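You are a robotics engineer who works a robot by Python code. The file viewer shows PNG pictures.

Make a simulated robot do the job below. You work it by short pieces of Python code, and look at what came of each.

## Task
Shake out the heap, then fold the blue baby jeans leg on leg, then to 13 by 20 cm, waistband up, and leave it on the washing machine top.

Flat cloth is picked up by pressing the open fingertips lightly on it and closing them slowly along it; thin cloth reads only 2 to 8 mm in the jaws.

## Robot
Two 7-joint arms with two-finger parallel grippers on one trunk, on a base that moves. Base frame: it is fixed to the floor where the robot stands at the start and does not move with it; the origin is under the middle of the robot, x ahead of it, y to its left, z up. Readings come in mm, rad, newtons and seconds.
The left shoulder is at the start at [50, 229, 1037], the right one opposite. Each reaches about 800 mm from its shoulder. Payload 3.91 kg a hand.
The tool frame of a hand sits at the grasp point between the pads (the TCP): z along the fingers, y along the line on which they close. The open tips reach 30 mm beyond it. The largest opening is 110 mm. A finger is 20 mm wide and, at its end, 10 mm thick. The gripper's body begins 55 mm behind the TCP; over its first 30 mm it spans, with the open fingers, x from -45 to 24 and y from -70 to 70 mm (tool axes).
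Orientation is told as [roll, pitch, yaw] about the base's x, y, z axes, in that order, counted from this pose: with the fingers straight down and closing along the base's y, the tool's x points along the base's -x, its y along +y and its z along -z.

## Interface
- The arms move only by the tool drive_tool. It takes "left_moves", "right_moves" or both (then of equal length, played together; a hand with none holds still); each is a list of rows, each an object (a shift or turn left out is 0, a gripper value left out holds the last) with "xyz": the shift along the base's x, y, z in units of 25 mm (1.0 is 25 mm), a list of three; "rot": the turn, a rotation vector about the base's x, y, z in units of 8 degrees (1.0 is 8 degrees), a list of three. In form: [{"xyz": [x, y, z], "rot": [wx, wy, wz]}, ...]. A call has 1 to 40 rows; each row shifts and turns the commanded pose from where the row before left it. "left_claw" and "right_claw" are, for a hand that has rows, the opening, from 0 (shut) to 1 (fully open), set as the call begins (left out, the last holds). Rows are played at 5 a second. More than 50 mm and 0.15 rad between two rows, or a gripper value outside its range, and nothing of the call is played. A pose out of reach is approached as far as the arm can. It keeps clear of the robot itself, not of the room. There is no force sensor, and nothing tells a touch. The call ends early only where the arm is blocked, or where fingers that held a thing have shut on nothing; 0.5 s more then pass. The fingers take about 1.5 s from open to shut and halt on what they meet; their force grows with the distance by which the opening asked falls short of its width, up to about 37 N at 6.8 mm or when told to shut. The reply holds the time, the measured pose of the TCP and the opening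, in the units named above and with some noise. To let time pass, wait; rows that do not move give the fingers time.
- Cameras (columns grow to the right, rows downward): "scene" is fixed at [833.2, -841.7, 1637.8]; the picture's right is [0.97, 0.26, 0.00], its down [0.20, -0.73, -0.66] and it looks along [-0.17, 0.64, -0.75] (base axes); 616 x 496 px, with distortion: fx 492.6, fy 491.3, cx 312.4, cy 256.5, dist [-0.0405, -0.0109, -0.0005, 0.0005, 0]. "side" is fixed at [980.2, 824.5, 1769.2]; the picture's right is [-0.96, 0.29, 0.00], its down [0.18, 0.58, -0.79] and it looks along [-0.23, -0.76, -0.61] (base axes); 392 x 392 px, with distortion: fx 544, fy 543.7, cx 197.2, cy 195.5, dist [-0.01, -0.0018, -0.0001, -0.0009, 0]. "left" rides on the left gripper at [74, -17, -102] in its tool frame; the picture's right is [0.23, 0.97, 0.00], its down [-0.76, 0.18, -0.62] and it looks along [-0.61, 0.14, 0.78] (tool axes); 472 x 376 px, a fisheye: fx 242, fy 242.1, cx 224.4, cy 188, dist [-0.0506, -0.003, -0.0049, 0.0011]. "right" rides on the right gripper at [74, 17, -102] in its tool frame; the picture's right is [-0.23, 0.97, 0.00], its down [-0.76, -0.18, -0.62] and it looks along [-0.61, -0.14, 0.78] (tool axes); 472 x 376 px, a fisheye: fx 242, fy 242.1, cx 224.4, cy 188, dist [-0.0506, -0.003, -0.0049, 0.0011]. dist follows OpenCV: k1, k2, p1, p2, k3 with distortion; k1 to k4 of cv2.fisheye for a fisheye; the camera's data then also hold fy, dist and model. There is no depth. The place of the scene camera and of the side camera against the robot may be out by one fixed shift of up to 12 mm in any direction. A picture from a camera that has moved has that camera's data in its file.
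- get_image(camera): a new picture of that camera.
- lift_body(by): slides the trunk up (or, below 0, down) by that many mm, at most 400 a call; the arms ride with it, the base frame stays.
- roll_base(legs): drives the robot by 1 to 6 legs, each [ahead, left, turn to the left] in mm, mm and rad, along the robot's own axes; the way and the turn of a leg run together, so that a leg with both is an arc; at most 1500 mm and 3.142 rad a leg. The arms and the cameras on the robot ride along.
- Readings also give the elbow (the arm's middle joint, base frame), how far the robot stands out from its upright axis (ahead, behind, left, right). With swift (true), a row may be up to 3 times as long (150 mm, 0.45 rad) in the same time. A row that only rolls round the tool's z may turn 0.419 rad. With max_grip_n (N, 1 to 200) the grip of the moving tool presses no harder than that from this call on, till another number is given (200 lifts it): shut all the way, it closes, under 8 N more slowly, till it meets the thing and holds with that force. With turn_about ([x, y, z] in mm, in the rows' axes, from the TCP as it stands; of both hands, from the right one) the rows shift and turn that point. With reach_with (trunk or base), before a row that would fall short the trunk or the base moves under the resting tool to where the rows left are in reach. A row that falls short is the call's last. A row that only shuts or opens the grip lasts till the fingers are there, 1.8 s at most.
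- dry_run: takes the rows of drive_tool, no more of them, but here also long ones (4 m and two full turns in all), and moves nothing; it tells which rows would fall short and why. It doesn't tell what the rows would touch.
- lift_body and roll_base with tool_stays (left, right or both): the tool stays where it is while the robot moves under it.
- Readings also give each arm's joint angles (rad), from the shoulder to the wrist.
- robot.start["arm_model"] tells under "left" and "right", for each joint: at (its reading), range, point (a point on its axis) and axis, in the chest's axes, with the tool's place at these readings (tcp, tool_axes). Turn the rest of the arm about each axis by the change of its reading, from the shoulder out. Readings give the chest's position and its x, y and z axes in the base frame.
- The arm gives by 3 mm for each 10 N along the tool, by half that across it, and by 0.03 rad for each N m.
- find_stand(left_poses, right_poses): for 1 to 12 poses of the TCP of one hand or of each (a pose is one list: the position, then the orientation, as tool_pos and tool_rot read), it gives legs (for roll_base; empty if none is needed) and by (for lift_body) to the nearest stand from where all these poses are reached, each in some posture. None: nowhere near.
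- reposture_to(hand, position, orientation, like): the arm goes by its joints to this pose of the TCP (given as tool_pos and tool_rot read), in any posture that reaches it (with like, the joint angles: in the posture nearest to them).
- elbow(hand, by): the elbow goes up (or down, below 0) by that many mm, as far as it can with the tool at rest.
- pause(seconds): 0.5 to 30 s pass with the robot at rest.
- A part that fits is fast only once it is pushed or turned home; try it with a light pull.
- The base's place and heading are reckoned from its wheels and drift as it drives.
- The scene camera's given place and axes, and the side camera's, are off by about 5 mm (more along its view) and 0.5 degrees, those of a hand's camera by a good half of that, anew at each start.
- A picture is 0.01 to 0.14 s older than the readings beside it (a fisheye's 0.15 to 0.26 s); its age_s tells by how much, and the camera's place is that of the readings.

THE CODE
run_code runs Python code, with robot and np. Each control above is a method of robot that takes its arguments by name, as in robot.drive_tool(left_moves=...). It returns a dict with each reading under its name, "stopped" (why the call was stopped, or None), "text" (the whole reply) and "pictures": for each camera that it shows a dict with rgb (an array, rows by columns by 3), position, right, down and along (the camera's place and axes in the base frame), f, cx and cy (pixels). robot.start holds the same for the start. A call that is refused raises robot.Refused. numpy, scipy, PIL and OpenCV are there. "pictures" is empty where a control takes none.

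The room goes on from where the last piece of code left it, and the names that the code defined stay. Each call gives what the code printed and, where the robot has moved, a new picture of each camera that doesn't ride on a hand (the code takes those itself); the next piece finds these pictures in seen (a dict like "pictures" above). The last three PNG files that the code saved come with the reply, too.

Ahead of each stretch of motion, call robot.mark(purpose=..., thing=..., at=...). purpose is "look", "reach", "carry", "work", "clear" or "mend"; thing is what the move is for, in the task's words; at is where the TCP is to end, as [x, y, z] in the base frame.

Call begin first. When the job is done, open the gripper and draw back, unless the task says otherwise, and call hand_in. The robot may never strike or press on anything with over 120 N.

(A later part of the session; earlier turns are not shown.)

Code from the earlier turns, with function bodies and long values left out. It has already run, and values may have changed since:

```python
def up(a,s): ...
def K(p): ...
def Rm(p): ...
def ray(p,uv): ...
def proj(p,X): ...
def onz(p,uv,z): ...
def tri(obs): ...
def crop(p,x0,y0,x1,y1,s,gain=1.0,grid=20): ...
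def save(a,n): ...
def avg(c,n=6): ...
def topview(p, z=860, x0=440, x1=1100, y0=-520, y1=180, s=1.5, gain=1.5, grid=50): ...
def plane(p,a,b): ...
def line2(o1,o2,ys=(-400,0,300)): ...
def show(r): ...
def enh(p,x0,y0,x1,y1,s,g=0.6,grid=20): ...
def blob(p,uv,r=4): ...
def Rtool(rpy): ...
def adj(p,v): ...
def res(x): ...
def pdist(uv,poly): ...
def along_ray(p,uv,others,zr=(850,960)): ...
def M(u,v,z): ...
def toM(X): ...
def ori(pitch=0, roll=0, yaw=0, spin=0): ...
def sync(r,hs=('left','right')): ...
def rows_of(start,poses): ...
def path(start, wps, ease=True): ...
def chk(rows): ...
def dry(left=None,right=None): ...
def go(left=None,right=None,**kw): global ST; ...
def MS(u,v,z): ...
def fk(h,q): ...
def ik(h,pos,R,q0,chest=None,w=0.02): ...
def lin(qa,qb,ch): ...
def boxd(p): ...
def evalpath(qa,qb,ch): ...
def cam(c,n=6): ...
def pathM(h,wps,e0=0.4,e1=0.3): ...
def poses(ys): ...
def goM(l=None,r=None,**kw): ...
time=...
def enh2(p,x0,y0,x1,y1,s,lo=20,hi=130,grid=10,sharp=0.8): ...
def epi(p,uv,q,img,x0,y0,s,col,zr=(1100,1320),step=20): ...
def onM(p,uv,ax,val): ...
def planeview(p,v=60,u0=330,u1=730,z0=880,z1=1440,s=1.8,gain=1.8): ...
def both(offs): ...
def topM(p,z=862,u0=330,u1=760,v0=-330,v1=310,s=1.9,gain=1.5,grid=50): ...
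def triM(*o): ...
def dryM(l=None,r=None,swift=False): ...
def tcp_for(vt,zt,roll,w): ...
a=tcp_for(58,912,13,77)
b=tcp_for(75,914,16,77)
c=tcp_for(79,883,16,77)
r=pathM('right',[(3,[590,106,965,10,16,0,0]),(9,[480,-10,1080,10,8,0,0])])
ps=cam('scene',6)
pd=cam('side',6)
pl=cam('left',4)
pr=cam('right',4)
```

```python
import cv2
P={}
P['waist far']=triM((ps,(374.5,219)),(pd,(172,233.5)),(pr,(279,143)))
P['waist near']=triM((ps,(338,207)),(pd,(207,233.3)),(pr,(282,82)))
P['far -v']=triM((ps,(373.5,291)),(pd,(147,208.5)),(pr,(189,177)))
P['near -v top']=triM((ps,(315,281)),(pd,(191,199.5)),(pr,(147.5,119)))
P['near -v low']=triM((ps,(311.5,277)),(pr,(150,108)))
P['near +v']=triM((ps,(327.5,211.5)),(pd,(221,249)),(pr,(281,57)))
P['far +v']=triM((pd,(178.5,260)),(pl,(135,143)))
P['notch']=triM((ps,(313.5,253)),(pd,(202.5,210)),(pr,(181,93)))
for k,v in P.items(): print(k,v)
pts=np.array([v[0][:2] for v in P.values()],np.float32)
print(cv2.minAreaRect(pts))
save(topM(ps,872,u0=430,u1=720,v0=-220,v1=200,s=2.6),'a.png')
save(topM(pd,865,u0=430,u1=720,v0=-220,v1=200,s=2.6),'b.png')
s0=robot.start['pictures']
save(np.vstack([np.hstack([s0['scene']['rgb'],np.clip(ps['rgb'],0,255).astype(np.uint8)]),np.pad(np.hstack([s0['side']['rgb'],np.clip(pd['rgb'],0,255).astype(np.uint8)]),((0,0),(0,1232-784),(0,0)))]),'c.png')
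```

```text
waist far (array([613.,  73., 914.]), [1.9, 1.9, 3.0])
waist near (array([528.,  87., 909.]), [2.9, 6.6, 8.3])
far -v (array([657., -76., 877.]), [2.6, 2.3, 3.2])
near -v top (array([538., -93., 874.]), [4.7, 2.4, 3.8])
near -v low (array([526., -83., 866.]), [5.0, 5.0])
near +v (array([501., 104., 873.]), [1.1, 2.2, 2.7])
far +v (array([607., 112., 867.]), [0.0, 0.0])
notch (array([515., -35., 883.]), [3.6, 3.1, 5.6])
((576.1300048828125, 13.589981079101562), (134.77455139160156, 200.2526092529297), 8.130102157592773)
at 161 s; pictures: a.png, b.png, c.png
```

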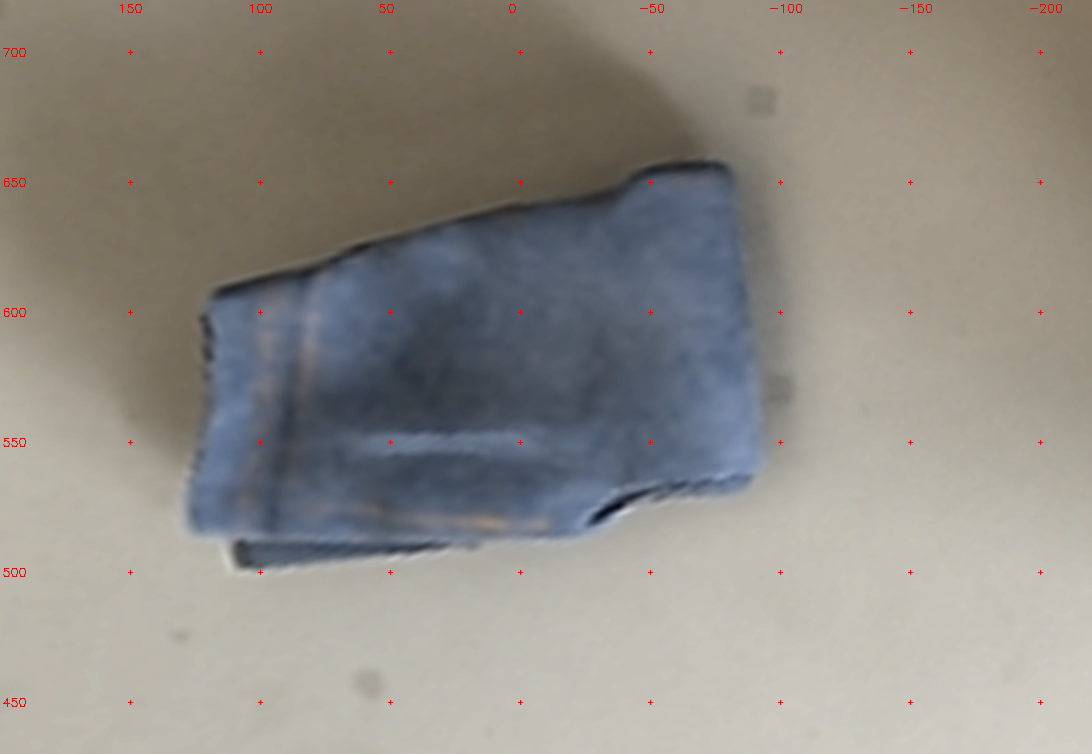

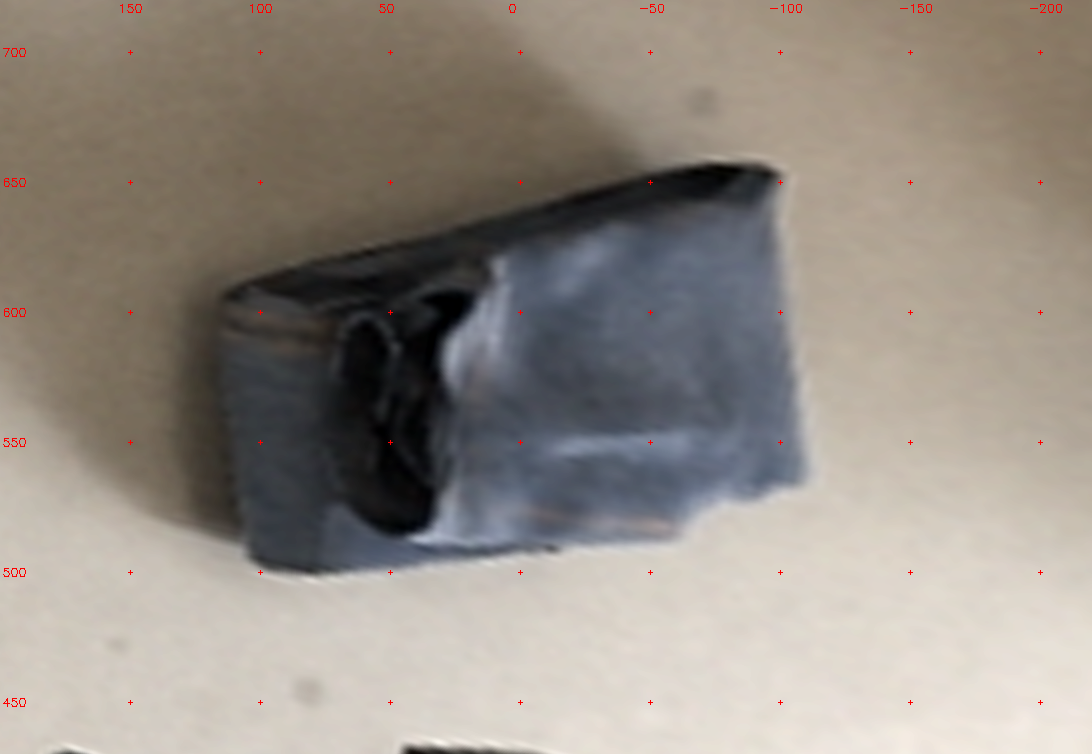

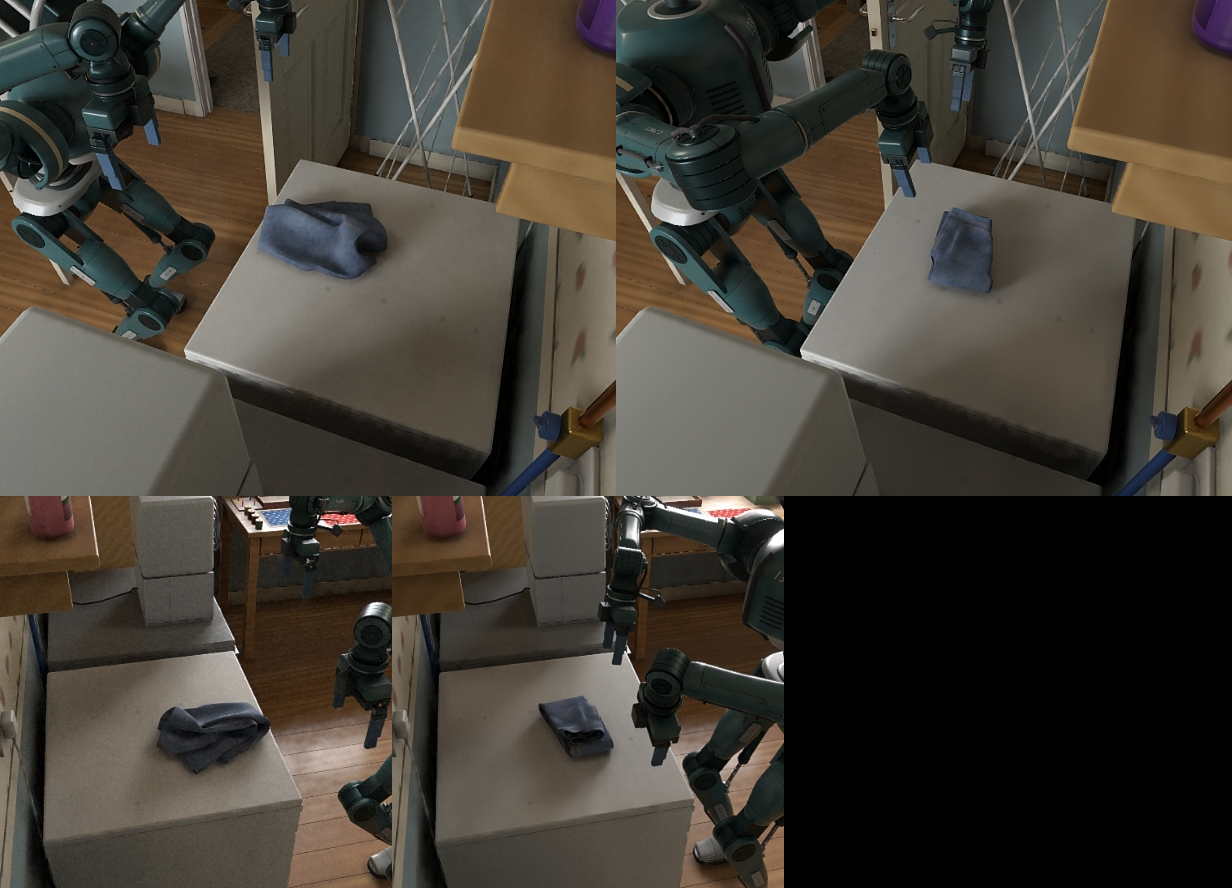

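Request:
hand_in()

```text
Handed in.
```

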